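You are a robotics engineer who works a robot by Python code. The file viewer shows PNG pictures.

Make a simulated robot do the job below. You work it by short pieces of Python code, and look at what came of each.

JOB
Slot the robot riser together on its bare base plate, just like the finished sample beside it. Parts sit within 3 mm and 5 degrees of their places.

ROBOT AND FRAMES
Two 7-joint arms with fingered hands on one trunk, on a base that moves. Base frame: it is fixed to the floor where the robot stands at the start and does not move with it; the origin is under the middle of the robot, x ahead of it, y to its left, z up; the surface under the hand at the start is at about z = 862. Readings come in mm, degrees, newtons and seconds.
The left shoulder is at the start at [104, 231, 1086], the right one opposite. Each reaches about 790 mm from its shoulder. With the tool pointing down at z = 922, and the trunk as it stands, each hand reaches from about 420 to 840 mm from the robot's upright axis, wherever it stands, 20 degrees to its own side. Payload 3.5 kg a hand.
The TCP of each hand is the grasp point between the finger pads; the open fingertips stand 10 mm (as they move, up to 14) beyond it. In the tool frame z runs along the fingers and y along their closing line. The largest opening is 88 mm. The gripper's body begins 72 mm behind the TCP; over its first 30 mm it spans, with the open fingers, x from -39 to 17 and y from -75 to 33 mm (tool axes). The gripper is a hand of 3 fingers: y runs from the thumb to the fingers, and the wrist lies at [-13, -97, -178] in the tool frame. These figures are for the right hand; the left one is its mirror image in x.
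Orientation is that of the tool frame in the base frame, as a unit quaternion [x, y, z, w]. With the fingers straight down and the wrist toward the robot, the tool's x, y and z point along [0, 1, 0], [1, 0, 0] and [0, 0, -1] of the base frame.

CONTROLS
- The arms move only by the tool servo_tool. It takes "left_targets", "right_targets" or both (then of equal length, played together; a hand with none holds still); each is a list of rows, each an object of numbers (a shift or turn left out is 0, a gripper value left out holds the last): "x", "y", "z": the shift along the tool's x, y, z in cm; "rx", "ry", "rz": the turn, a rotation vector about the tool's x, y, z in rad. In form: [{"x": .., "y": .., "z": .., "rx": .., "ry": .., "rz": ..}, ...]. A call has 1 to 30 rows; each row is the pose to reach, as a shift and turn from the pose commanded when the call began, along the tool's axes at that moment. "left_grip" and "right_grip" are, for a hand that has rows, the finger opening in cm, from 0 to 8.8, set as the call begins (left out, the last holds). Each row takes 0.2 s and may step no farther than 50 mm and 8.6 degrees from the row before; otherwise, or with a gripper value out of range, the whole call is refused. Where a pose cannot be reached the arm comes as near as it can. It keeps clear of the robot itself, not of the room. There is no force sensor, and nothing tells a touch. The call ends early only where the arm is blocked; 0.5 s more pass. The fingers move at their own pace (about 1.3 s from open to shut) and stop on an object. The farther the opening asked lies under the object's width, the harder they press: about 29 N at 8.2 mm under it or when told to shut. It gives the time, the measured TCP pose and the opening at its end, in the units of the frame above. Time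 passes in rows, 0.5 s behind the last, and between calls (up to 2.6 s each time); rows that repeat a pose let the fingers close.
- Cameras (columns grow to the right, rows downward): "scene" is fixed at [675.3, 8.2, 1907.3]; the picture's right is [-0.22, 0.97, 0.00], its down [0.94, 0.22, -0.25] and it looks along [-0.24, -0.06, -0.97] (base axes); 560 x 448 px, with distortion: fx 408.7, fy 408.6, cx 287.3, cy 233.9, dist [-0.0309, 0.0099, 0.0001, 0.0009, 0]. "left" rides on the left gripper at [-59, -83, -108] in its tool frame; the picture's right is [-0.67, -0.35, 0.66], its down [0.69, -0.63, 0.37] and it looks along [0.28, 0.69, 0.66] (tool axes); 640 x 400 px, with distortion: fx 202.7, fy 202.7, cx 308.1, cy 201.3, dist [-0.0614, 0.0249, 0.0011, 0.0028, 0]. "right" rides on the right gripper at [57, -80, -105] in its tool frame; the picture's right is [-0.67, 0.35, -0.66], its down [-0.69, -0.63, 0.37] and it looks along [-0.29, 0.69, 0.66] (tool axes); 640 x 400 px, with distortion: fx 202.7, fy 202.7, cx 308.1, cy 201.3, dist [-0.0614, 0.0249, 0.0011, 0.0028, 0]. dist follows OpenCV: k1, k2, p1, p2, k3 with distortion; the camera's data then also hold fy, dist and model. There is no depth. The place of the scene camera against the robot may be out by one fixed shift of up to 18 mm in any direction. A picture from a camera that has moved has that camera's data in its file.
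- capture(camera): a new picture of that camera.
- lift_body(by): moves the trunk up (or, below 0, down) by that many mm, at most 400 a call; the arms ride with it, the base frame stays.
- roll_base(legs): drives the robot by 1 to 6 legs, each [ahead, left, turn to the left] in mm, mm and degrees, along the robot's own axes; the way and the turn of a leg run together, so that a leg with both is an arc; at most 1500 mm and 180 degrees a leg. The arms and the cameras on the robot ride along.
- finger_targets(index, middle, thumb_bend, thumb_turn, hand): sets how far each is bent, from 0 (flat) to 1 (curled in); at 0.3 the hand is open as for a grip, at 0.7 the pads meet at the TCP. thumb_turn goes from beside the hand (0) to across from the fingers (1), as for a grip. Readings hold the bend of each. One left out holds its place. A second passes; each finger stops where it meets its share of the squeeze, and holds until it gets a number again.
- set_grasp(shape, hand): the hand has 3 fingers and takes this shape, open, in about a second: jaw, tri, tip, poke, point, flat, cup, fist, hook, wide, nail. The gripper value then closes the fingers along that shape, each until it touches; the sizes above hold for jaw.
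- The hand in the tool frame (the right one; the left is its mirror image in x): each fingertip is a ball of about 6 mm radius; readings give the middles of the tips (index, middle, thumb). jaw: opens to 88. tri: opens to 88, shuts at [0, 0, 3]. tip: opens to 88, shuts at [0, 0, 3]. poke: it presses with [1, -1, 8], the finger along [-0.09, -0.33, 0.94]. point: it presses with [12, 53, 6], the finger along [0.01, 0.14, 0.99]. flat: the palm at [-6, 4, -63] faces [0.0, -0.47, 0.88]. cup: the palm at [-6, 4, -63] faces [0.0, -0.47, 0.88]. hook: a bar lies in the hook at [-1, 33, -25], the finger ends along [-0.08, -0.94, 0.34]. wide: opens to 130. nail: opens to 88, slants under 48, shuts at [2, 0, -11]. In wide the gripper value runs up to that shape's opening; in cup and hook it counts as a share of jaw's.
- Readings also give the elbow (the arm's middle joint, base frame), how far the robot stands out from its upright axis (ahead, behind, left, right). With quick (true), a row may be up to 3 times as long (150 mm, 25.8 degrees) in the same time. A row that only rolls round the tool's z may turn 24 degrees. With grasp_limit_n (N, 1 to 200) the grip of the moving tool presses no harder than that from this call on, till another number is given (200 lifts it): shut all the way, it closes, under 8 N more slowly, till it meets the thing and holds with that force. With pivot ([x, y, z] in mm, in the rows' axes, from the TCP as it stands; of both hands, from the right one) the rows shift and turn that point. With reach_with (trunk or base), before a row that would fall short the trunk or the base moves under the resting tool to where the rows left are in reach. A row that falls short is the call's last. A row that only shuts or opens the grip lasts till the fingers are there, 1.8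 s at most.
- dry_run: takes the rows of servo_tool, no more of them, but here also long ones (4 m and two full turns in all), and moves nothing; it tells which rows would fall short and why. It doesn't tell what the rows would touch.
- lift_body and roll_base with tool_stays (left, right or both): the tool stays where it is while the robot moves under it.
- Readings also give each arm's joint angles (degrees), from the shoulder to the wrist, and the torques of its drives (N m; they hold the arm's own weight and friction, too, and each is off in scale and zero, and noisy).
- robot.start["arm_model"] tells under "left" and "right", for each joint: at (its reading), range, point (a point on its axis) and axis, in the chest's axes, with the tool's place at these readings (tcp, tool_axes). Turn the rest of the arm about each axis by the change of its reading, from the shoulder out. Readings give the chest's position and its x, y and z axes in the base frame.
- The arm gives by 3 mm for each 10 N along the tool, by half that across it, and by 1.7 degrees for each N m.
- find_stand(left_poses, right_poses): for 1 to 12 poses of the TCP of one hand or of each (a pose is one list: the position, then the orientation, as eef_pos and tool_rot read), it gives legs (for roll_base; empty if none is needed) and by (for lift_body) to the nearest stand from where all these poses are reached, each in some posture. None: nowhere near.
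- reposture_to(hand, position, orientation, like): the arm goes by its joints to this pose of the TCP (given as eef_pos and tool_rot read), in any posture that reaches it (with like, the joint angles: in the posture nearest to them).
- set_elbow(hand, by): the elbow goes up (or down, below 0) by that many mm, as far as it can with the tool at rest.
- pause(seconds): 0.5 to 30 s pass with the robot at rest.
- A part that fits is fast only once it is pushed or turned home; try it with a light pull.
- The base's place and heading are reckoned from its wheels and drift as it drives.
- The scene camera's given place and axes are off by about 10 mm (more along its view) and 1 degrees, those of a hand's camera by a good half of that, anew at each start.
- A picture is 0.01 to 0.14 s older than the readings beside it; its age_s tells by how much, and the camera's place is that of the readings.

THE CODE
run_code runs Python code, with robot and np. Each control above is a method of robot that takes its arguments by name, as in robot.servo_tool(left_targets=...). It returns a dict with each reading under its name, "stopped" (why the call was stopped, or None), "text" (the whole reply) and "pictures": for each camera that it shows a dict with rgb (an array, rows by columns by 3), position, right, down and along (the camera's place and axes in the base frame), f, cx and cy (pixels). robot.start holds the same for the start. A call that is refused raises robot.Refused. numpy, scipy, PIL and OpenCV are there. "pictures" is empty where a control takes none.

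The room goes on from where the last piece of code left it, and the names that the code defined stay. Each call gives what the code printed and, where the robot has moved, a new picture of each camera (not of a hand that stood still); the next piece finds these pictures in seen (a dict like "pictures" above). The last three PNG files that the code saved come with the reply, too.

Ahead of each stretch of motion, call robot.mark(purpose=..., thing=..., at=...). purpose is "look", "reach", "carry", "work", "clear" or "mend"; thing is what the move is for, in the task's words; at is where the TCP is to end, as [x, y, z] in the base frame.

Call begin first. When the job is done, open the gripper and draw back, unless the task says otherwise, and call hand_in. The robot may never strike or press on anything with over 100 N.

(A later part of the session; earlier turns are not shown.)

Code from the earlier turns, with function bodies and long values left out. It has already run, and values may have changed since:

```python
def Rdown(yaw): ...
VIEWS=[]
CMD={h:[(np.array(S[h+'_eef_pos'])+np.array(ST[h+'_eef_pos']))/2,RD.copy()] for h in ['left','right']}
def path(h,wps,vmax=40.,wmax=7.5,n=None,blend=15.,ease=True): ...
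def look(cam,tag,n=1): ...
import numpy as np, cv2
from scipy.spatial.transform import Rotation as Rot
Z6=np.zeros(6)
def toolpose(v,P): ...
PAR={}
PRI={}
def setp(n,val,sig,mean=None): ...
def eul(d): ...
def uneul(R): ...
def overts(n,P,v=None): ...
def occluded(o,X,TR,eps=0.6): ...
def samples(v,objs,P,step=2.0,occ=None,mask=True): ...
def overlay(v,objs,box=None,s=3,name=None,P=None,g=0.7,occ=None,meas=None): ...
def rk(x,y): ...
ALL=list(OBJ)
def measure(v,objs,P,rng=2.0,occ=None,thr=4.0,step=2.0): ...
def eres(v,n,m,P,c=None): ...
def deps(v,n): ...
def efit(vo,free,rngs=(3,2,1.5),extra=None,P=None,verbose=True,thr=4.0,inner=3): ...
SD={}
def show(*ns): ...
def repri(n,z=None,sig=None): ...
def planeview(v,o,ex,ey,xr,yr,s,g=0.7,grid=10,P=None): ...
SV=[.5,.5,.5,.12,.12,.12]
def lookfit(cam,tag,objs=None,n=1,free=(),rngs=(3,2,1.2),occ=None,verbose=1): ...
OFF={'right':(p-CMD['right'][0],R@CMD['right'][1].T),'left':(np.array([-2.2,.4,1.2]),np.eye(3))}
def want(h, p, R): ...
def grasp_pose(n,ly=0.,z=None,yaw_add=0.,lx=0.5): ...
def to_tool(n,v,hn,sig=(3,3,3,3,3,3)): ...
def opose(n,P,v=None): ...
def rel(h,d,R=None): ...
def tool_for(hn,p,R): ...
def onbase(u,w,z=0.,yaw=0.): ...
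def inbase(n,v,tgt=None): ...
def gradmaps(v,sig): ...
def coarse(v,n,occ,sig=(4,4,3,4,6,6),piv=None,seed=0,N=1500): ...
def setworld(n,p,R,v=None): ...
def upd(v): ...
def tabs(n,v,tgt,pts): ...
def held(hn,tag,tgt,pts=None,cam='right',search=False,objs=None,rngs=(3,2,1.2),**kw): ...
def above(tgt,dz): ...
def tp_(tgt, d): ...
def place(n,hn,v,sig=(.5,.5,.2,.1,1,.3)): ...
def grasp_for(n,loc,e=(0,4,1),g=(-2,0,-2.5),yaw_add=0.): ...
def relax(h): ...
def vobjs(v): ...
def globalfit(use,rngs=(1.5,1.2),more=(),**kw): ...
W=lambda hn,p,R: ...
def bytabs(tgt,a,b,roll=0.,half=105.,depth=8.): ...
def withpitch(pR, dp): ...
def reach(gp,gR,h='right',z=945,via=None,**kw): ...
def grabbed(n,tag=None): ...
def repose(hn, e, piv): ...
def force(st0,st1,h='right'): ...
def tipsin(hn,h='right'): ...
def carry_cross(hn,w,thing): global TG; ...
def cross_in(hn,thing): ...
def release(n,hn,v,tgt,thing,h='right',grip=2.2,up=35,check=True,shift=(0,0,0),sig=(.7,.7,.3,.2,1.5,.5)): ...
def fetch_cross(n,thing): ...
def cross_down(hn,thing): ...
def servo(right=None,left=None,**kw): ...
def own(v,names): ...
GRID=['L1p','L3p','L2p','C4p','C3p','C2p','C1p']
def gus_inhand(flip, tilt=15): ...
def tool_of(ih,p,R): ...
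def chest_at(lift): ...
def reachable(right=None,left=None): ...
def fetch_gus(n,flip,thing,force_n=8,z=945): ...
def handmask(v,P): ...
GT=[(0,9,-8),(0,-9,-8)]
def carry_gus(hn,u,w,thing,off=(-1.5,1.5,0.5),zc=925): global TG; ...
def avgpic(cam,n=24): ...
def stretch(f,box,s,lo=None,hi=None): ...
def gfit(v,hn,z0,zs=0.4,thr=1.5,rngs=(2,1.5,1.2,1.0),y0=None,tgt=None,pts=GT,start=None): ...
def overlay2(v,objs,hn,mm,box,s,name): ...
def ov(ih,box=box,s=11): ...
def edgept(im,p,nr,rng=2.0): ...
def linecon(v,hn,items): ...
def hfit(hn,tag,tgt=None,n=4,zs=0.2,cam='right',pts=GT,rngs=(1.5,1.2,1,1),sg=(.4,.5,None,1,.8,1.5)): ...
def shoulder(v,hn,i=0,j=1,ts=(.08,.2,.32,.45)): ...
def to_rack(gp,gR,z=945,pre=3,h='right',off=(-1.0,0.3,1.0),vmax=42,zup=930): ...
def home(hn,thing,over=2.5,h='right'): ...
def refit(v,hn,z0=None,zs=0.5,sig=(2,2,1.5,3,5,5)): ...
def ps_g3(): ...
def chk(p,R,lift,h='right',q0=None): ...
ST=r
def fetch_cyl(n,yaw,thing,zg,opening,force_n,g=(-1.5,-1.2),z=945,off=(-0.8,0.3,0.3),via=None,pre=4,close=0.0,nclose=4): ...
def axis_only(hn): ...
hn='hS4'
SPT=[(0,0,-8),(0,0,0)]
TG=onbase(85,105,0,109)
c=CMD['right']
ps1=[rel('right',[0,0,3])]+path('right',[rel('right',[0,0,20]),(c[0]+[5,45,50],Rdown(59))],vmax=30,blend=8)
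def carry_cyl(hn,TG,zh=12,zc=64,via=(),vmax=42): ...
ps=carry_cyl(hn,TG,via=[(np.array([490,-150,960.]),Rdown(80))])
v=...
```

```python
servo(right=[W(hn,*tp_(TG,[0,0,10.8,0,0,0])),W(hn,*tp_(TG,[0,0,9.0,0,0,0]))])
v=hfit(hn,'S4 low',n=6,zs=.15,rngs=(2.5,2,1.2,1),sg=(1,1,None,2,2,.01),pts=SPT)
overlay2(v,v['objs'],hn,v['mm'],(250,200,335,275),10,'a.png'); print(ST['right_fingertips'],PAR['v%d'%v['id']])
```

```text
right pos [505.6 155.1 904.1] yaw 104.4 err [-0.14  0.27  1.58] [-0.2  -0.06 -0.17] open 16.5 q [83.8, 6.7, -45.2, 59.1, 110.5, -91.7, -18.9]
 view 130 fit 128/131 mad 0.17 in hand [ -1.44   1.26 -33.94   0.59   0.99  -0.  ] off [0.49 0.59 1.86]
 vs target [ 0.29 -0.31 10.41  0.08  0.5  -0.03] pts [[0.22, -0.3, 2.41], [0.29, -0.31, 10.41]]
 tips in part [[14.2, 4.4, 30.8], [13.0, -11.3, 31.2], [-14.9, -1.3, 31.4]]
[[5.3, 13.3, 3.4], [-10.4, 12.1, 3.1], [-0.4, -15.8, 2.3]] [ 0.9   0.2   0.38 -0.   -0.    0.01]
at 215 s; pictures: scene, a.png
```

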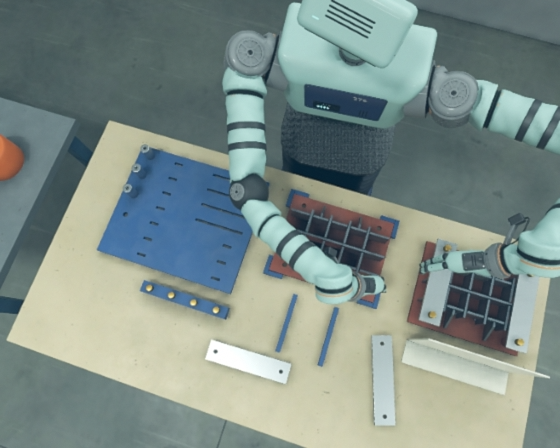

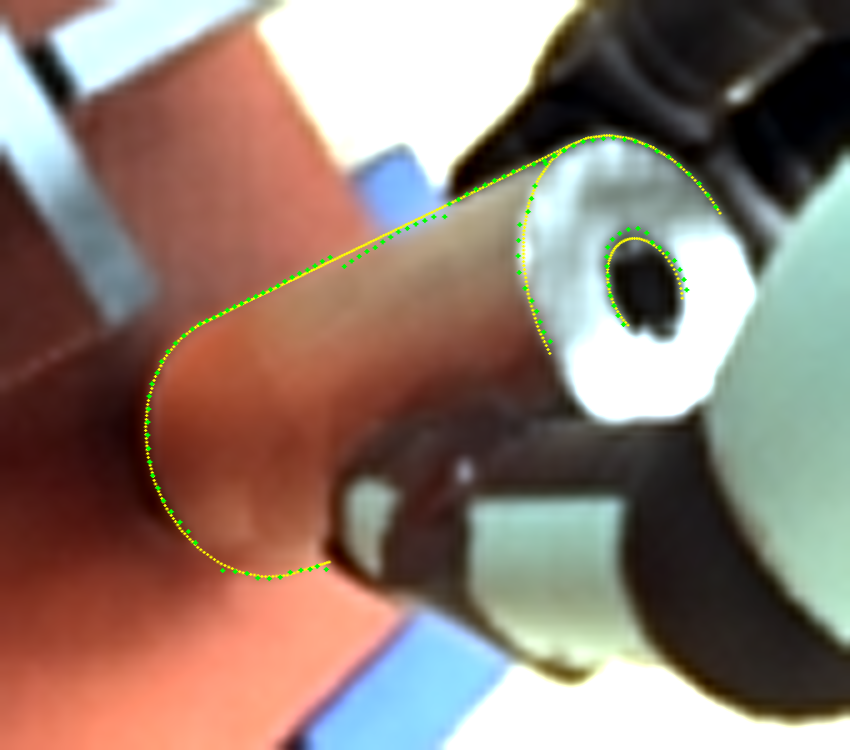

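```python
st0=dict(ST)
servo(right=[W(hn,*tp_(TG,[0,0,7.5,0,0,0])),W(hn,*tp_(TG,[0,0,4.0,0,0,0]))]); print(force(st0,ST)[0])
v=hfit(hn,'S4 enter',n=6,zs=.8,rngs=(2.5,2,1.2,1),sg=(1,1,None,2,2,.01),pts=SPT)
overlay2(v,v['objs'],hn,v['mm'],(250,200,335,275),10,'a.png'); print(ST['right_fingertips'],PAR['v%d'%v['id']])
```

```text
right pos [506.5 154.  897.1] yaw 104.4 err [ 0.97 -0.18  0.99] [ 0.06  0.22 -0.19] open 16.5 q [82.7, 6.7, -45.0, 59.3, 110.0, -90.9, -19.8]
[-0.75  0.4   0.33]
 view 131 fit 129/133 mad 0.15 in hand [ -1.74   1.46 -33.84   0.81   1.41  -0.  ] off [-0.02  0.72  1.11]
 vs target [ 0.09  0.78  3.35  0.41  0.19 -0.07] pts [[0.06, 0.84, -4.65], [0.09, 0.78, 3.35]]
 tips in part [[14.3, 4.3, 30.7], [13.1, -11.4, 31.2], [-14.8, -1.4, 31.2]]
[[5.3, 13.3, 3.4], [-10.4, 12.1, 3.1], [-0.4, -15.8, 2.3]] [-0.52  0.68  0.46 -0.01  0.    0.04]
at 215 s; pictures: scene, right, a.png
```

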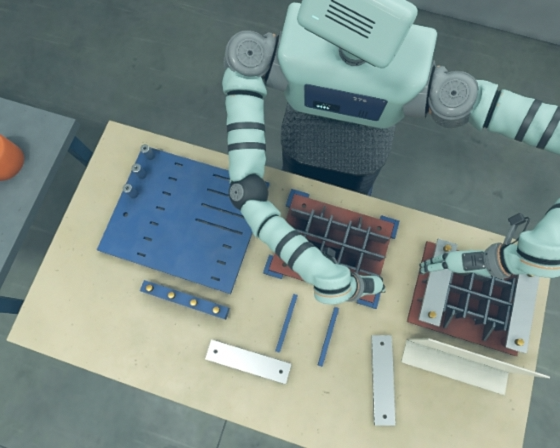

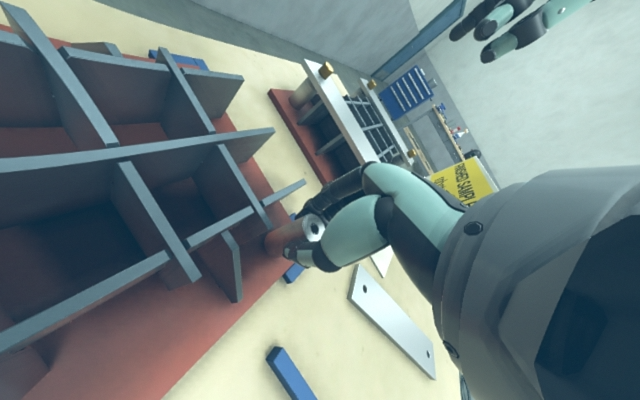

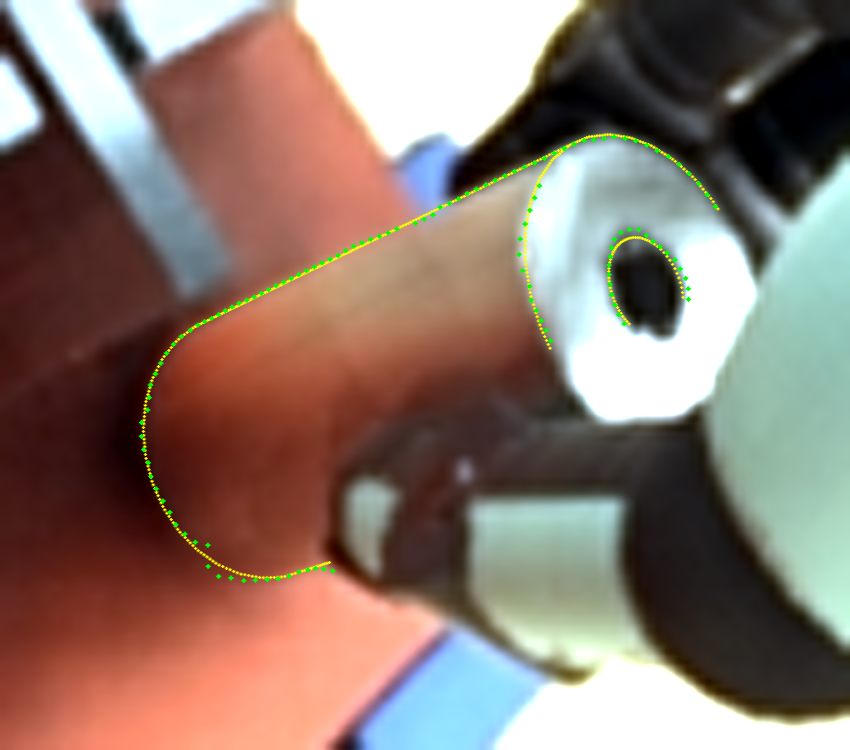

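```python
def home(hn,thing,over=2.5,h='right',pts=GT,sg=(.7,.7,None,1,1.5,1.5),zs=.8):
    st0=dict(ST); robot.mark(purpose='work',thing=thing,at=tool_for(hn,*TG)[0].tolist())
    z=inbase(hn,VIEWS[-1],TG)[2]
    servo(**{h:[rel(h,[0,0,-z*0.7]),rel(h,[0,0,-z-over])]}); print(force(st0,ST)[0])
    return hfit(hn,hn+' home',n=4,zs=zs,sg=sg,cam=h,pts=pts)
SGC=(1,1,None,2,2,.01)
v=home(hn,'press spacer home in its hole',pts=SPT,sg=SGC)
e=inbase(hn,v,TG)
if abs(e[2])<1.2:
    v=release('S4',hn,v,TG,'spacer in far left hole',grip=3.4,up=38,sig=(.7,.7,.5,.7,.7,.01))
    overlay(v,['S4p'],(220,180,340,300),8,'a.png',occ=ALL)
```

```text
right pos [506.1 154.  893.4] yaw 104.4 err [ 0.57 -0.18  3.13] [ 0.06  0.22 -0.19] open 16.8 q [82.3, 6.5, -45.0, 59.1, 109.7, -90.6, -20.4]
[-0.09  0.86 -5.92]
 view 132 fit 127/138 mad 0.17 in hand [ -1.93   1.01 -33.15   0.34   1.33  -0.  ] off [-0.06  0.33  3.85]
 vs target [-0.46  0.45  0.94 -0.09  0.06 -0.07] pts [[-0.47, 0.44, -7.06], [-0.46, 0.45, 0.94]]
 tips in part [[14.5, 4.5, 30.1], [13.8, -10.0, 30.2], [-14.3, -2.5, 30.4]]
217.2 [[5.9, 23.0, 3.2], [-8.7, 21.2, 3.1], [-1.5, -22.4, 1.9]]
 tool [504.75 154.86 930.4 ] yaw 104.40 dv [-0.02  0.11 -0.92 -0.09 -0.04 -0.  ] | tool-cmd [-0.78  0.68  2.14] [-0.06  0.17 -0.17]
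 placed S4p [-0.37  0.45  1.43  0.08 -0.01 -0.07] fit (161, 169, np.float64(0.19))
at 217 s; pictures: scene, right, a.png
```

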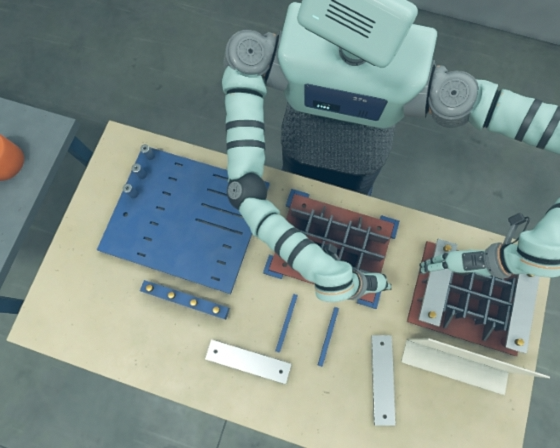

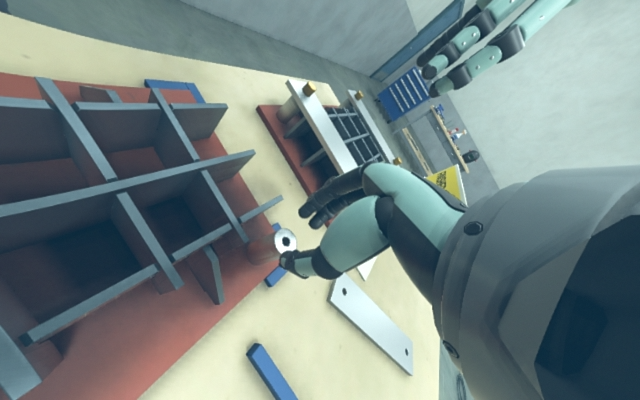

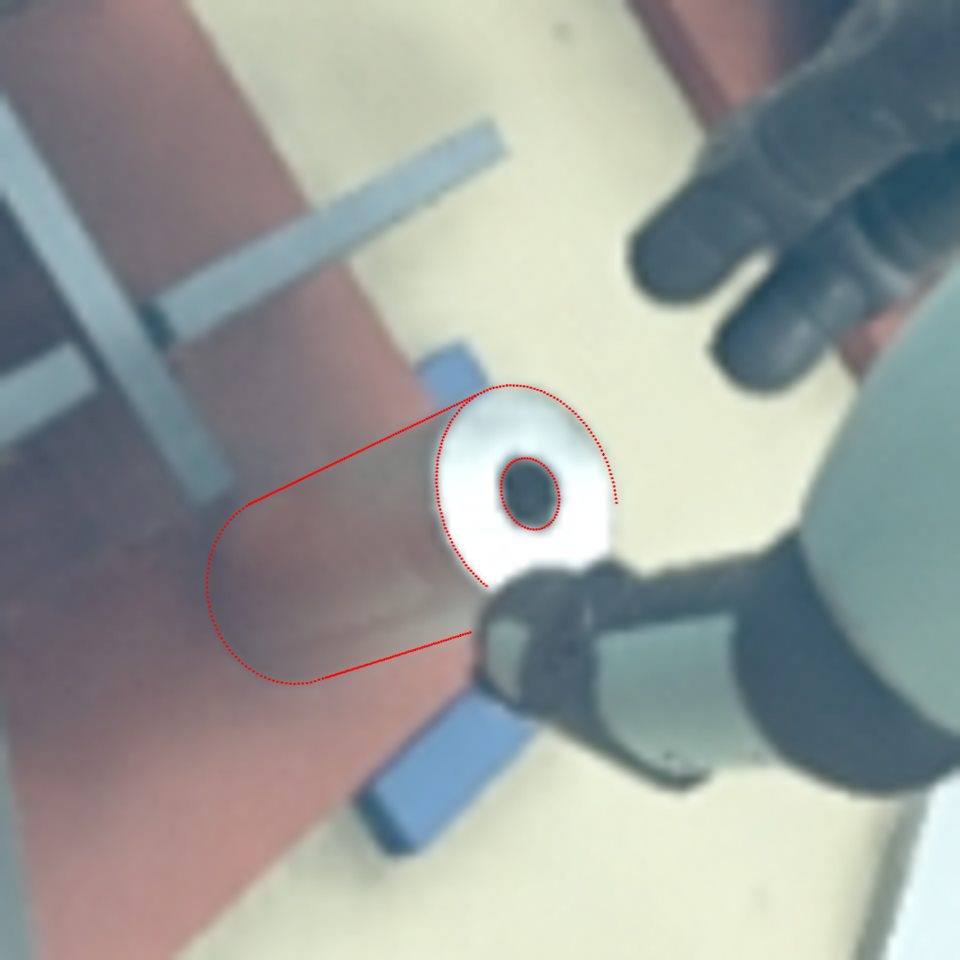

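```python
vr=v
def twoview(vr,names,sig=(2,2,2,1,1,.01)):
    vl=look('left','observer'); vl['fim']=avgpic('left',6)[1]; setp('v%d'%vl['id'],Z6,SV); vl['objs']=list(ALL)
    efit([(vl,ALL)],['v%d'%vl['id']],verbose=0)
    for n in names: setp(n,PAR[n],sig)
    efit([(vl,ALL),(vr,ALL)],['v%d'%vl['id'],'v%d'%vr['id']]+names,rngs=(2,1.2,1),verbose=1)
    for n in names: print(n,inbase(n,vr),SD[n])
    return vl
vl=twoview(vr,['S4p'])
overlay(vl,['S4p','G3p','G4p','G1p','G2p'],None,2,'a.png',occ=ALL)
```

```text
view 134 left observer mad 0.16 
view 133 right released S4 mad 0.18 
S4p [ 84.85 105.06   0.61   0.08   0.04 108.93] [0.11 0.15 0.15 0.17 0.17 0.01]
at 217 s; pictures: a.png
```

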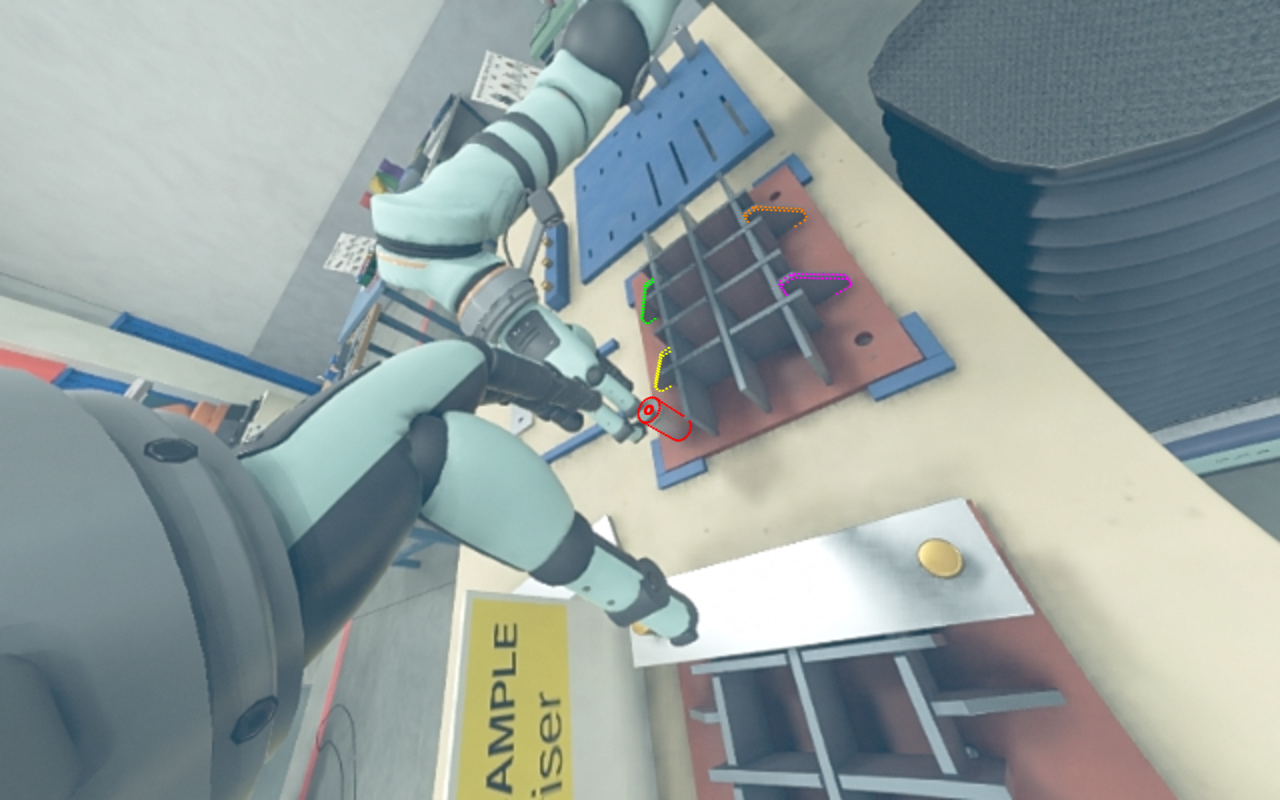

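```python
GRID.append('S4p'); PAR['S4p'][2]=860.2; setp('S4p',PAR['S4p'],[.3,.3,.3,.3,.3,.01])
def lift_carry(hn,TG,thing,via,zin=-34.0,off=(-0.5,0.8,1.0),zh=12,zc=64,pts=SPT,up=20):
    axis_only(hn); PAR[hn][2]=zin
    robot.mark(purpose='carry',thing=thing,at=tool_for(hn,*TG)[0].tolist())
    c=CMD['right']; OFF['right']=(np.array(off),np.eye(3)); d=via[0][0]-c[0]; d[2]=0; d/=np.linalg.norm(d)
    ps=[rel('right',[0,0,3])]+carry_cyl(hn,TG,zh=zh,zc=zc,via=[rel('right',[0,0,up]),(c[0]+d*40+[0,0,up+30],c[1])]+via)
    if not reachable(ps+[W(hn,*tp_(TG,[0,0,-3,0,0,0]))]): return None
    servo(right=ps)
    v=hfit(hn,hn+' hover',n=6,zs=.15,rngs=(3,2.5,2,1.2,1),sg=(2,2,None,3,3,.01),pts=pts)
    overlay2(v,v['objs'],hn,v['mm'],(250,200,335,275),10,'a.png'); print(ST['right_fingertips'],PAR['v%d'%v['id']]); return v
v=fetch_cyl('S3',55,'spacer for near left hole',34,3.8,10)
if 'hS3' in PAR:
    hn='hS3'; TG=onbase(-85,105,0,75)
    v=lift_carry(hn,TG,'spacer to near left hole',[(np.array([390,-200,960.]),Rdown(72))])
```

```text
18
right pos [ 391.8 -501.5  895.9] yaw 55.2 err [-0.95  1.47 -3.73] [-0.22  0.07  0.2 ] open 37.9 q [-4.1, 74.3, 25.6, 92.8, 137.1, -98.2, -29.6]
view 135 right pregrasp S3 mad 0.21 
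 tool [ 391.64 -501.37  897.14] yaw 55.00 dv [ 0.1  -0.25  0.28  0.05  0.   -0.2 ] | tool-cmd [-1.11  1.61 -2.49] [-0.15  0.11  0.  ]
 pregrasp error [-0.31  1.31  1.21]
223.1 18.2 [[5.5, 12.6, 2.7], [-9.6, 13.5, 3.7], [0.4, -19.0, 2.4]] [0.63, 0.63, 0.59, 1.0]
view 136 right grasped S3 mad 0.19 
 tool [ 392.24 -502.82  896.97] yaw 54.98 dv [ 0.36 -0.9   0.14 -0.01 -0.01 -0.14] | tool-cmd [-0.82  1.46 -1.46] [ 0.38 -0.1  -0.01]
 moved [-0.41 -0.42  0.42 -0.04 -0.63 -0.  ]
 in hand [ -2.17  -1.16 -34.6   -0.59  -0.4  -54.98]
 tips in part [[3.2, 15.6, 32.0], [16.1, 7.7, 30.9], [-10.7, -13.2, 32.1]]
right pos [335.1 169.9 907. ] yaw 70.4 err [-1.25  1.36  1.94] [ 0.09 -0.06 -0.04] open 17.1 q [81.2, 13.5, -64.0, 110.7, 78.0, -89.3, 63.8]
 view 137 fit 125/129 mad 0.15 in hand [ -2.97  -0.06 -34.03  -0.42   1.11  -0.  ] off [-1.18  1.71  1.87]
 vs target [-0.15  1.96 12.85  0.1   0.81 -0.09] pts [[-0.26, 1.98, 4.85], [-0.15, 1.96, 12.85]]
 tips in part [[15.2, 6.0, 31.5], [15.0, -10.6, 30.6], [-14.4, 0.2, 31.4]]
[[6.2, 12.8, 2.9], [-10.4, 12.6, 3.6], [0.4, -16.8, 2.4]] [ 0.64 -0.36  0.19  0.04 -0.06 -0.03]
at 228 s; pictures: scene, right, a.png
```

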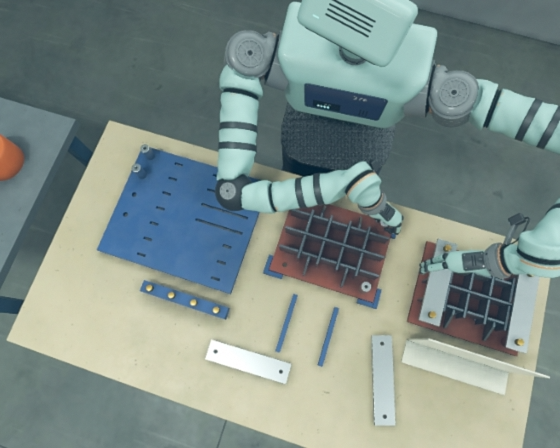

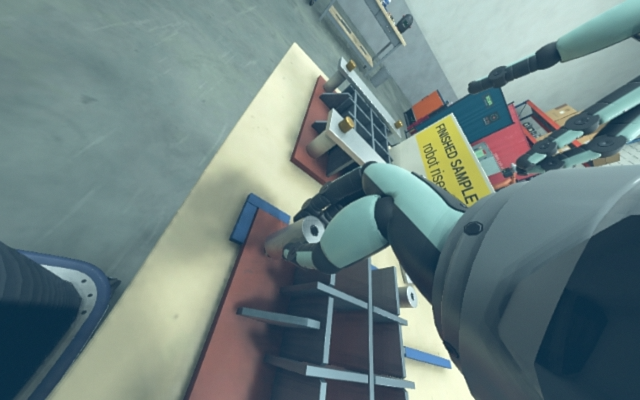

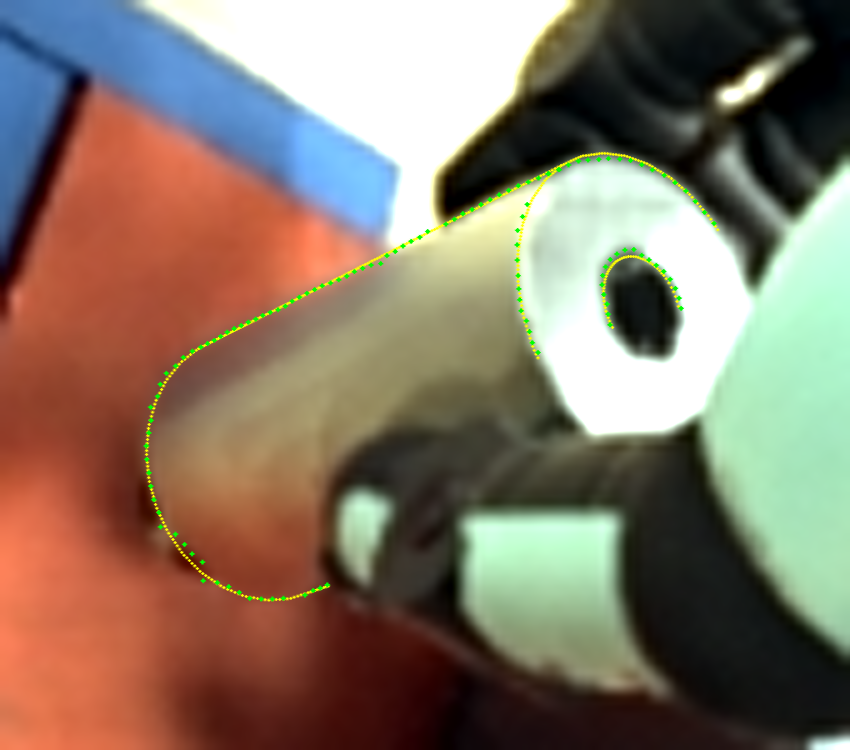

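```python
def rez(v,hn,z,zs=.1,pts=SPT):
    PRI[hn]=(np.r_[PAR[hn][:2],z,PAR[hn][3:]],np.array([3,3,zs,3,3,PRI[hn][1][5]])); efit([(v,[hn],v['objs'])],[hn],rngs=(1.5,1,1),thr=2.5,verbose=False)
    print(' rez',PAR[hn],inbase(hn,v,TG),tabs(hn,v,TG,pts).round(2).tolist())
rez(v,hn,-34.8)
servo(right=[W(hn,*tp_(TG,[0,0,10.5,0,0,0])),W(hn,*tp_(TG,[0,0,9.0,0,0,0]))])
v=hfit(hn,'S3 low',n=6,zs=.1,rngs=(2.5,2,1.2,1),sg=SGC,pts=SPT)
```

```text
rez [ -2.52  -0.34 -34.79  -0.37   1.43  -0.  ] [ 0.31  1.7  12.08  0.15  1.13 -0.09] [[0.15, 1.72, 4.08], [0.31, 1.7, 12.08]]
right pos [337.4 168.9 903.7] yaw 70.3 err [-0.12  1.84  1.69] [-0.04  0.19 -0.24] open 17.1 q [79.9, 14.0, -63.9, 111.2, 76.4, -88.2, 63.0]
 view 138 fit 122/127 mad 0.18 in hand [ -2.38  -0.43 -34.79  -0.47   1.27  -0.  ] off [-0.5   2.04  2.12]
 vs target [ 0.62 -0.42  9.26  0.23 -0.08 -0.09] pts [[0.63, -0.39, 1.26], [0.62, -0.42, 9.26]]
 tips in part [[14.5, 6.4, 32.3], [14.3, -10.2, 31.4], [-15.1, 0.6, 32.1]]
at 229 s; pictures: scene
```

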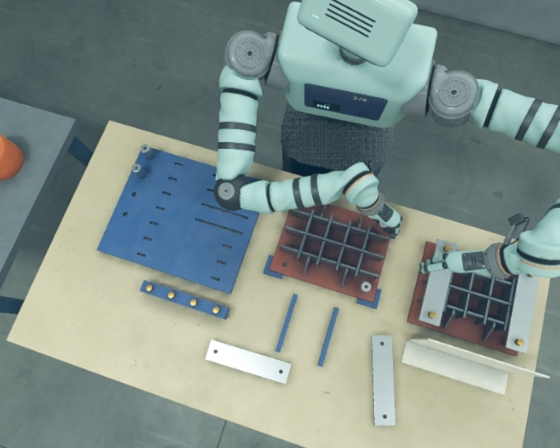

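```python
def enter(hn,z1=7.8,z2=4.0,pts=SPT,aim=(0,0)):
    st0=dict(ST); servo(right=[W(hn,*tp_(TG,[aim[0],aim[1],z1,0,0,0])),W(hn,*tp_(TG,[aim[0],aim[1],z2,0,0,0]))]); f=force(st0,ST)[0]; print(f)
    v=hfit(hn,hn+' enter',n=6,zs=.8,rngs=(2.5,2,1.2,1),sg=SGC,pts=pts); return v,f
def finish_sp(n,hn,thing):
    global v
    z0=PAR[hn][2]; v,f=enter(hn); e=inbase(hn,v,TG)
    if e[2]<5.3 and abs(f[2])<3 and PAR[hn][2]<z0+1.2:
        v=home(hn,'press spacer home in its hole',pts=SPT,sg=SGC); e=inbase(hn,v,TG)
        if abs(e[2])<1.4:
            v=release(n,hn,v,TG,thing,grip=3.4,up=38,sig=(.7,.7,.5,.7,.7,.01))
            overlay(v,[n+'p'],(220,180,340,300),8,'a.png',occ=ALL); return True
    overlay2(v,v['objs'],hn,v['mm'],(250,200,335,275),10,'a.png'); return False
ok=finish_sp('S3',hn,'spacer in near left hole')
if ok: vl=twoview(v,['S3p'])
```

```text
right pos [335.6 168.4 898.3] yaw 70.4 err [-1.19  1.69  1.55] [ 0.27 -0.   -0.22] open 15.3 q [79.2, 14.0, -64.5, 111.4, 75.1, -87.9, 62.8]
[-0.25 -1.83  0.76]
 view 139 fit 110/126 mad 0.16 in hand [ -3.35  -0.3  -35.03   0.17   2.27  -0.  ] off [0.09 1.89 2.21]
 vs target [-0.74 -0.55  3.81  0.52  0.73 -0.06] pts [[-0.84, -0.48, -4.18], [-0.74, -0.55, 3.81]]
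 tips in part [[15.1, 4.1, 32.2], [14.2, -8.5, 32.6], [-14.7, 0.8, 32.1]]
right pos [335.7 168.6 895.2] yaw 70.4 err [-1.09  1.89  4.77] [ 0.35 -0.25 -0.23] open 15.3 q [78.5, 13.9, -64.9, 111.2, 74.2, -87.3, 62.3]
[-0.31  0.64 -9.09]
 view 140 fit 118/124 mad 0.12 in hand [ -2.65  -0.98 -34.37  -0.61   1.63  -0.  ] off [-0.5   1.85  4.22]
 vs target [-0.21 -0.71  0.17 -0.29 -0.06 -0.07] pts [[-0.2, -0.75, -7.83], [-0.21, -0.71, 0.17]]
 tips in part [[13.9, 4.6, 30.8], [13.9, -8.3, 31.7], [-15.0, 1.0, 31.6]]
231.6 [[5.2, 23.8, 3.3], [-9.5, 23.1, 3.0], [0.3, -24.0, 2.0]]
 tool [336.24 168.39 929.97] yaw 70.38 dv [-0.84 -0.1   0.29  0.07 -0.02  0.02] | tool-cmd [-0.55  1.68  1.53] [ 0.22 -0.04 -0.26]
 placed S3p [-0.51 -0.67  0.91 -0.42  0.   -0.07] fit (155, 157, np.float64(0.13))
view 142 left observer mad 0.16 
view 141 right released S3 mad 0.20 
S3p [-84.32 104.5    0.6   -0.38   0.01  74.93] [0.1  0.12 0.13 0.14 0.16 0.01]
at 232 s; pictures: scene, right, a.png
```

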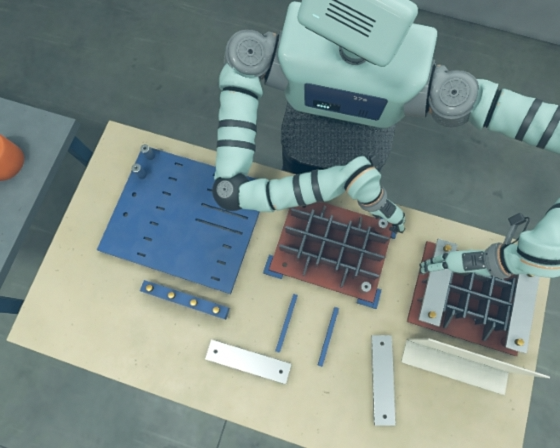

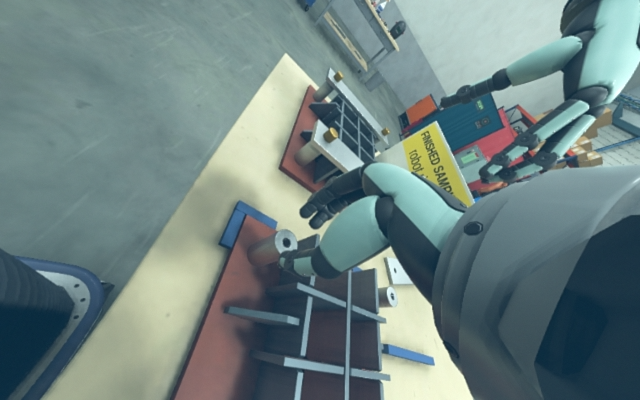

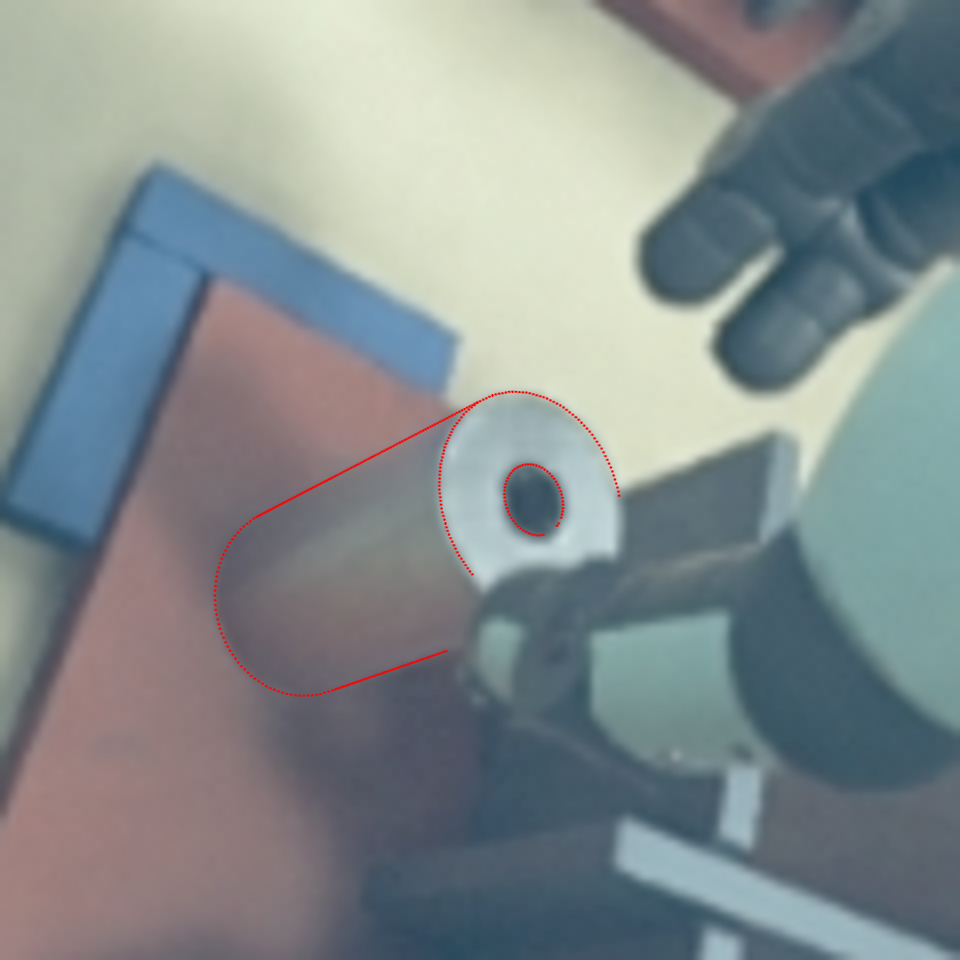

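```python
GRID.append('S3p'); PAR['S3p'][2]=860.3; setp('S3p',PAR['S3p'],[.3,.3,.3,.3,.3,.01])
v=fetch_cyl('S2',55,'spacer for far right hole',34,3.8,10,via=[(np.array([385,-200,945.]),Rdown(65))],off=(-0.8,0.8,-1.0))
if 'hS2' in PAR:
    hn='hS2'; TG=onbase(85,-105,0,86); zin=PAR['S2'][2]-toolpose(v,PAR)[0][2]+0.15; print(zin)
    v=lift_carry(hn,TG,'spacer to far right hole',[(np.array([440,-230,955.]),Rdown(70))],zin=zin,zc=58)
```

```text
19
right pos [ 330.5 -498.5  900.6] yaw 54.8 err [-2.41  0.16 -0.33] [ 0.07  0.22 -0.17] open 37.9 q [-21.9, 71.3, 39.0, 102.2, 139.3, -96.5, -31.0]
view 143 right pregrasp S2 mad 0.23 
 tool [ 331.05 -498.03  901.51] yaw 54.80 dv [ 0.54 -0.13  0.12  0.   -0.03 -0.1 ] | tool-cmd [-1.86  0.63  0.58] [ 0.1   0.21 -0.2 ]
 pregrasp error [-1.06 -0.17  5.58]
237.8 19.0 [[5.2, 13.2, 2.6], [-10.1, 12.6, 4.2], [-0.5, -19.6, 3.1]] [0.64, 0.63, 0.58, 1.0]
view 144 right grasped S2 mad 0.24 
 tool [ 331.93 -496.98  895.36] yaw 54.80 dv [ 0.13 -0.34  0.49 -0.01 -0.1  -0.18] | tool-cmd [-2.04  1.51  0.01] [ 0.34 -0.   -0.41]
 moved [-0.39 -0.57  0.01 -0.25 -0.28 -0.  ]
 in hand [ -2.68  -2.15 -33.41  -0.52  -0.06 -54.79]
 tips in part [[3.2, 16.9, 31.0], [15.3, 7.6, 29.3], [-11.1, -13.1, 30.2]]
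-33.27978688706694
right pos [488.4 -51.1 905. ] yaw 81.2 err [0.74 2.61 0.69] [ 0.27 -0.   -0.29] open 16.1 q [65.8, 45.5, -43.9, 103.7, 108.9, -83.7, 4.9]
 view 145 fit 111/115 mad 0.11 in hand [ -2.8   -0.65 -33.32   2.33  -0.04  -0.  ] off [0.31 2.74 1.82]
 vs target [ 2.09  1.08 12.77  2.84 -0.73 -0.21] pts [[2.19, 1.48, 4.78], [2.09, 1.08, 12.77]]
 tips in part [[13.8, 6.6, 29.9], [14.5, -8.2, 31.1], [-14.5, 2.3, 31.6]]
[[4.7, 11.0, 3.2], [-10.1, 11.7, 2.6], [0.4, -17.3, 1.7]] [-0.   -0.22  0.92  0.07  0.12 -0.03]
at 241 s; pictures: scene, right, a.png
```

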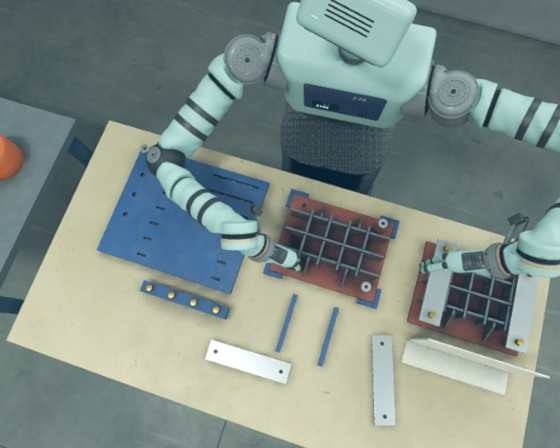

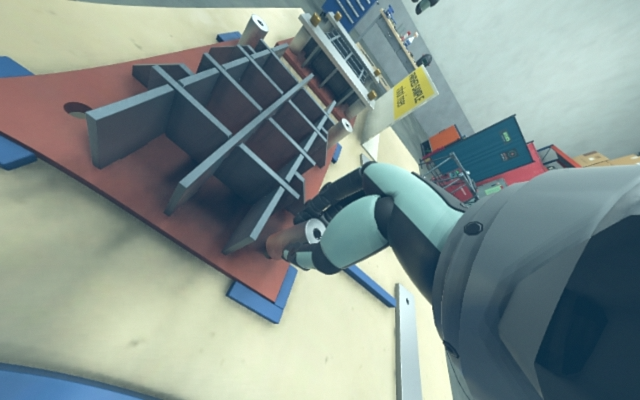

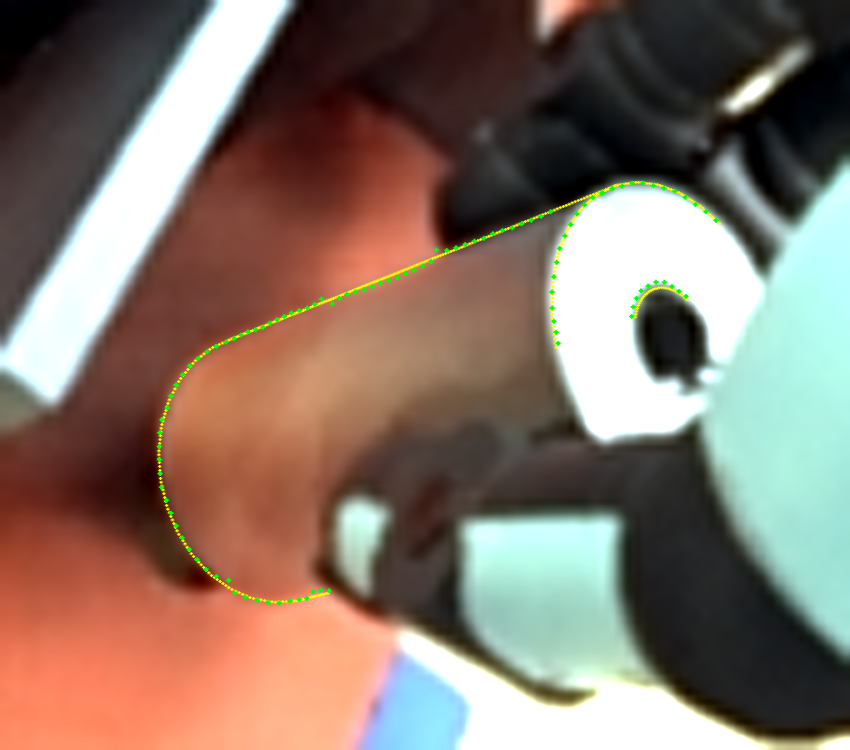

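```python
servo(right=[W(hn,*tp_(TG,[0,0,10.5,0.5,0,0])),W(hn,*tp_(TG,[0,0,9.0,0.3,0,0]))])
v=hfit(hn,'S2 low',n=6,zs=.1,rngs=(2.5,2,1.2,1),sg=SGC,pts=SPT)
```

```text
right pos [485.7 -52.8 901.8] yaw 81.6 err [-1.31  2.5   1.34] [-0.08 -0.03 -0.08] open 16.1 q [65.4, 45.9, -44.4, 105.7, 105.9, -83.5, 5.3]
 view 146 fit 111/116 mad 0.10 in hand [ -2.79  -0.51 -33.33   2.55  -0.05  -0.  ] off [-0.23  2.66  1.92]
 vs target [-0.31  0.56  9.11  0.36  0.28  0.09] pts [[-0.35, 0.61, 1.11], [-0.31, 0.56, 9.11]]
 tips in part [[13.8, 6.6, 29.9], [14.5, -8.2, 31.1], [-14.5, 2.3, 31.6]]
at 242 s; pictures: scene, right
```

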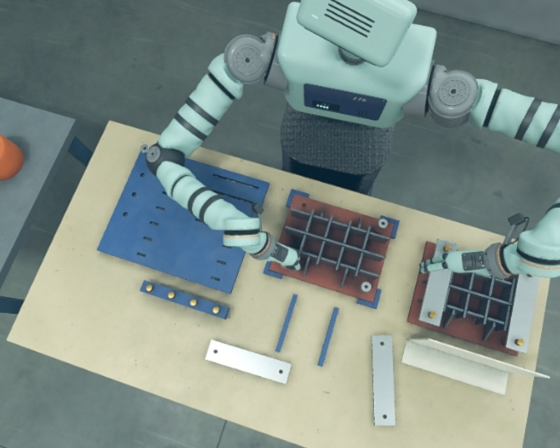

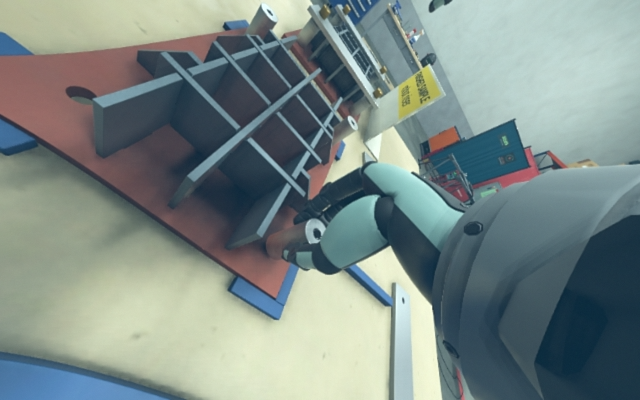

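```python
ok=finish_sp('S2',hn,'spacer in far right hole')
if ok: vl=twoview(v,['S2p'])
```

```text
right pos [487.7 -53.6 897.1] yaw 81.6 err [0.31 1.61 1.75] [0.25 0.1  0.03] open 16.1 q [64.2, 45.8, -44.2, 105.8, 104.9, -82.5, 4.3]
[ 0.73  0.93 -1.03]
 view 147 fit 111/117 mad 0.12 in hand [ -2.9   -0.83 -33.54   2.54   0.09   0.  ] off [-0.71  2.08  1.24]
 vs target [-0.58  0.17  3.1   0.18 -0.17  0.08] pts [[-0.55, 0.19, -4.9], [-0.58, 0.17, 3.1]]
 tips in part [[13.8, 6.9, 30.1], [14.5, -7.9, 31.3], [-14.2, 1.0, 31.9]]
right pos [486.8 -52.9 892.8] yaw 81.6 err [-0.59  2.31  3.04] [ 0.24 -0.01  0.03] open 16.3 q [63.7, 45.6, -44.2, 105.6, 104.3, -82.1, 3.8]
[-0.68 -1.07 -6.14]
 view 148 fit 107/114 mad 0.12 in hand [ -2.61  -1.19 -33.09   2.35   0.15   0.  ] off [-0.93  2.58  3.44]
 vs target [ 0.21  0.04  0.17 -0.15 -0.18  0.09] pts [[0.24, 0.02, -7.83], [0.21, 0.04, 0.17]]
 tips in part [[13.5, 7.1, 29.7], [14.2, -7.7, 30.9], [-14.5, 1.3, 31.4]]
245.8 [[6.3, 22.1, 2.8], [-9.7, 23.8, 2.5], [-1.2, -24.0, 2.6]]
 tool [485.17 -54.16 927.81] yaw 81.55 dv [-0.54  0.67 -0.64  0.04 -0.01 -0.12] | tool-cmd [-2.22  1.05  0.06] [ 0.34  0.08 -0.06]
 placed S2p [-0.3   0.04  0.63 -0.14 -0.05  0.09] fit (149, 154, np.float64(0.25))
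view 150 left observer mad 0.16 
view 149 right released S2 mad 0.17 
S2p [  84.78 -105.48    1.08   -0.17   -0.16   86.09] [0.17 0.14 0.29 0.17 0.17 0.01]
at 246 s; pictures: scene, right, a.png
```

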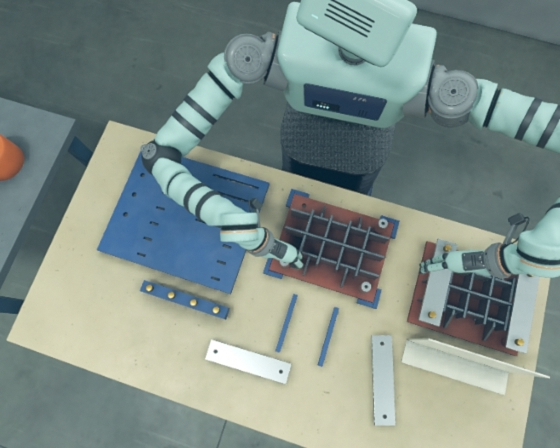

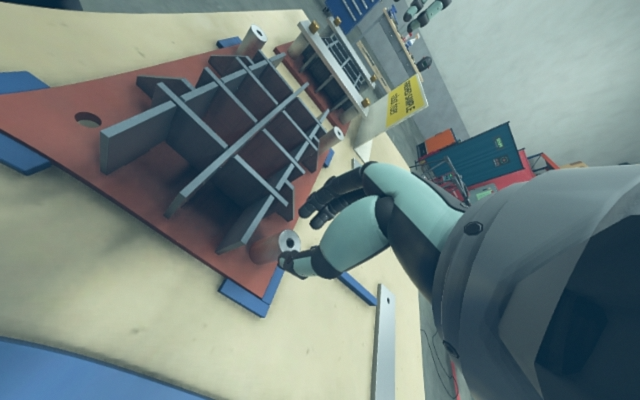

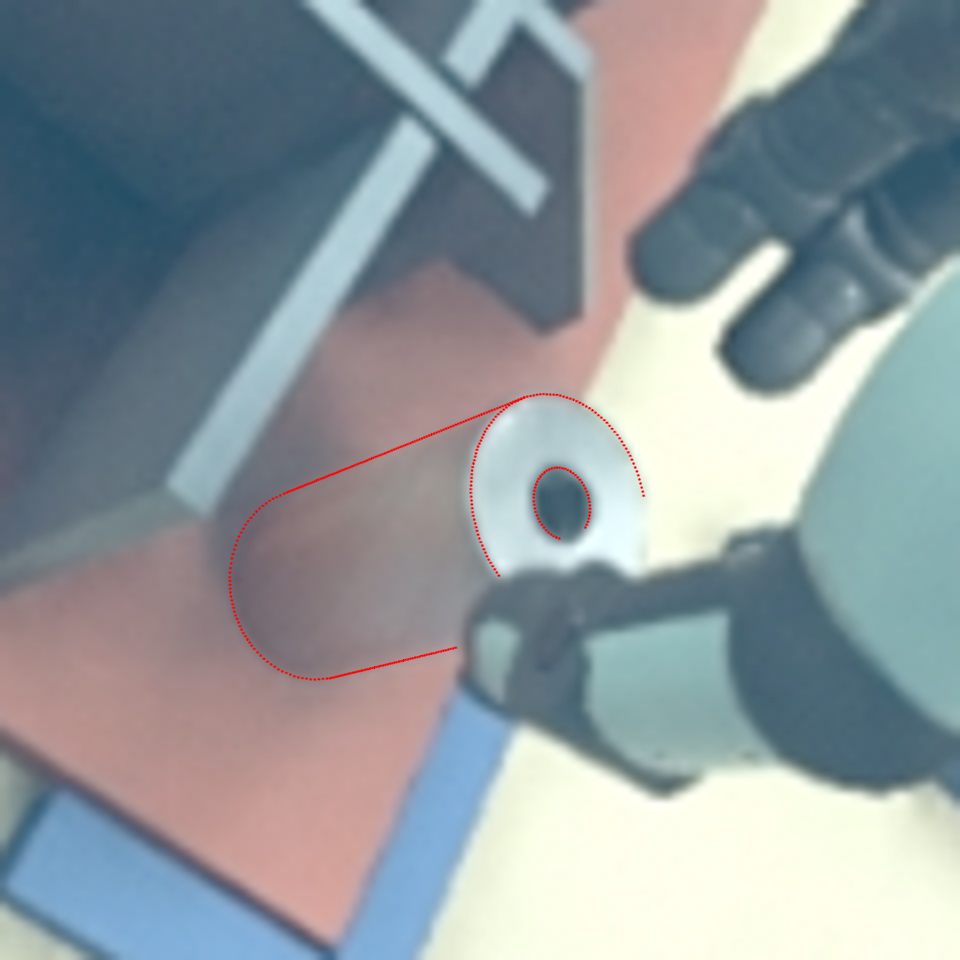

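```python
GRID.append('S2p'); PAR['S2p'][:3]=onbase(85,-105.1,0.3)[0]; setp('S2p',PAR['S2p'],[.3,.3,.3,.3,.3,.01])
v=fetch_cyl('S1',85,'spacer for near right hole',34,3.8,10,off=(-1.8,0.8,0.0))
if 'hS1' in PAR:
    hn='hS1'; TG=onbase(-85,-105,0,110); zin=PAR['S1'][2]-toolpose(v,PAR)[0][2]+0.1; print(zin)
    v=lift_carry(hn,TG,'spacer to near right hole',[(np.array([330,-230,950.]),Rdown(105))],zin=zin,zc=56,off=(-0.8,1.8,1.5))
```

```text
14
right pos [ 270.3 -492.3  899.3] yaw 84.7 err [-2.88  2.12 -0.82] [-0.   -0.11 -0.27] open 38.0 q [-27.7, 72.4, 41.1, 102.6, 156.7, -116.9, -48.3]
view 151 right pregrasp S1 mad 0.19 
 tool [ 270.36 -492.16  899.73] yaw 84.80 dv [-0.26  0.37  0.33  0.08 -0.01  0.02] | tool-cmd [-2.82  2.26 -0.39] [ 0.04 -0.15 -0.2 ]
 pregrasp error [-1.02  1.46  3.61]
250.7 20.4 [[4.9, 12.4, 3.3], [-9.3, 12.8, 4.3], [-0.3, -19.5, 1.4]] [0.64, 0.64, 0.58, 1.0]
view 152 right grasped S1 mad 0.16 
 tool [ 272.05 -493.25  896.25] yaw 84.84 dv [ 0.87  0.3  -0.74  0.02 -0.   -0.06] | tool-cmd [-2.15  2.63 -0.25] [ 0.09 -0.28 -0.37]
 moved [ 0.25 -0.86  0.03 -0.18 -0.24 -0.  ]
 in hand [ -2.5   -1.12 -34.11  -0.26  -0.09 -84.84]
 tips in part [[-4.6, 15.2, 30.9], [9.6, 14.4, 29.9], [-2.3, -17.0, 32.6]]
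-34.03538511339391
right pos [316.8 -40.1 905.9] yaw 105.3 err [-1.62  1.87  1.31] [-0.   -0.04 -0.17] open 15.1 q [62.8, 50.0, -49.0, 132.8, 112.7, -83.7, 6.6]
 view 153 fit 94/106 mad 0.13 in hand [ -3.42  -1.41 -34.04   2.46  -2.45   0.  ] off [-2.62  2.89  1.45]
 vs target [ 0.58  1.11 11.94  2.47 -2.65 -0.19] pts [[0.95, 1.46, 3.96], [0.58, 1.11, 11.94]]
 tips in part [[14.5, 7.8, 29.3], [17.3, -6.1, 30.2], [-12.0, 2.8, 32.4]]
[[5.1, 9.8, 3.8], [-8.8, 12.6, 3.4], [0.0, -16.8, 2.1]] [-0.69  1.29  0.19  0.03 -0.05 -0.02]
at 254 s; pictures: scene, right, a.png
```

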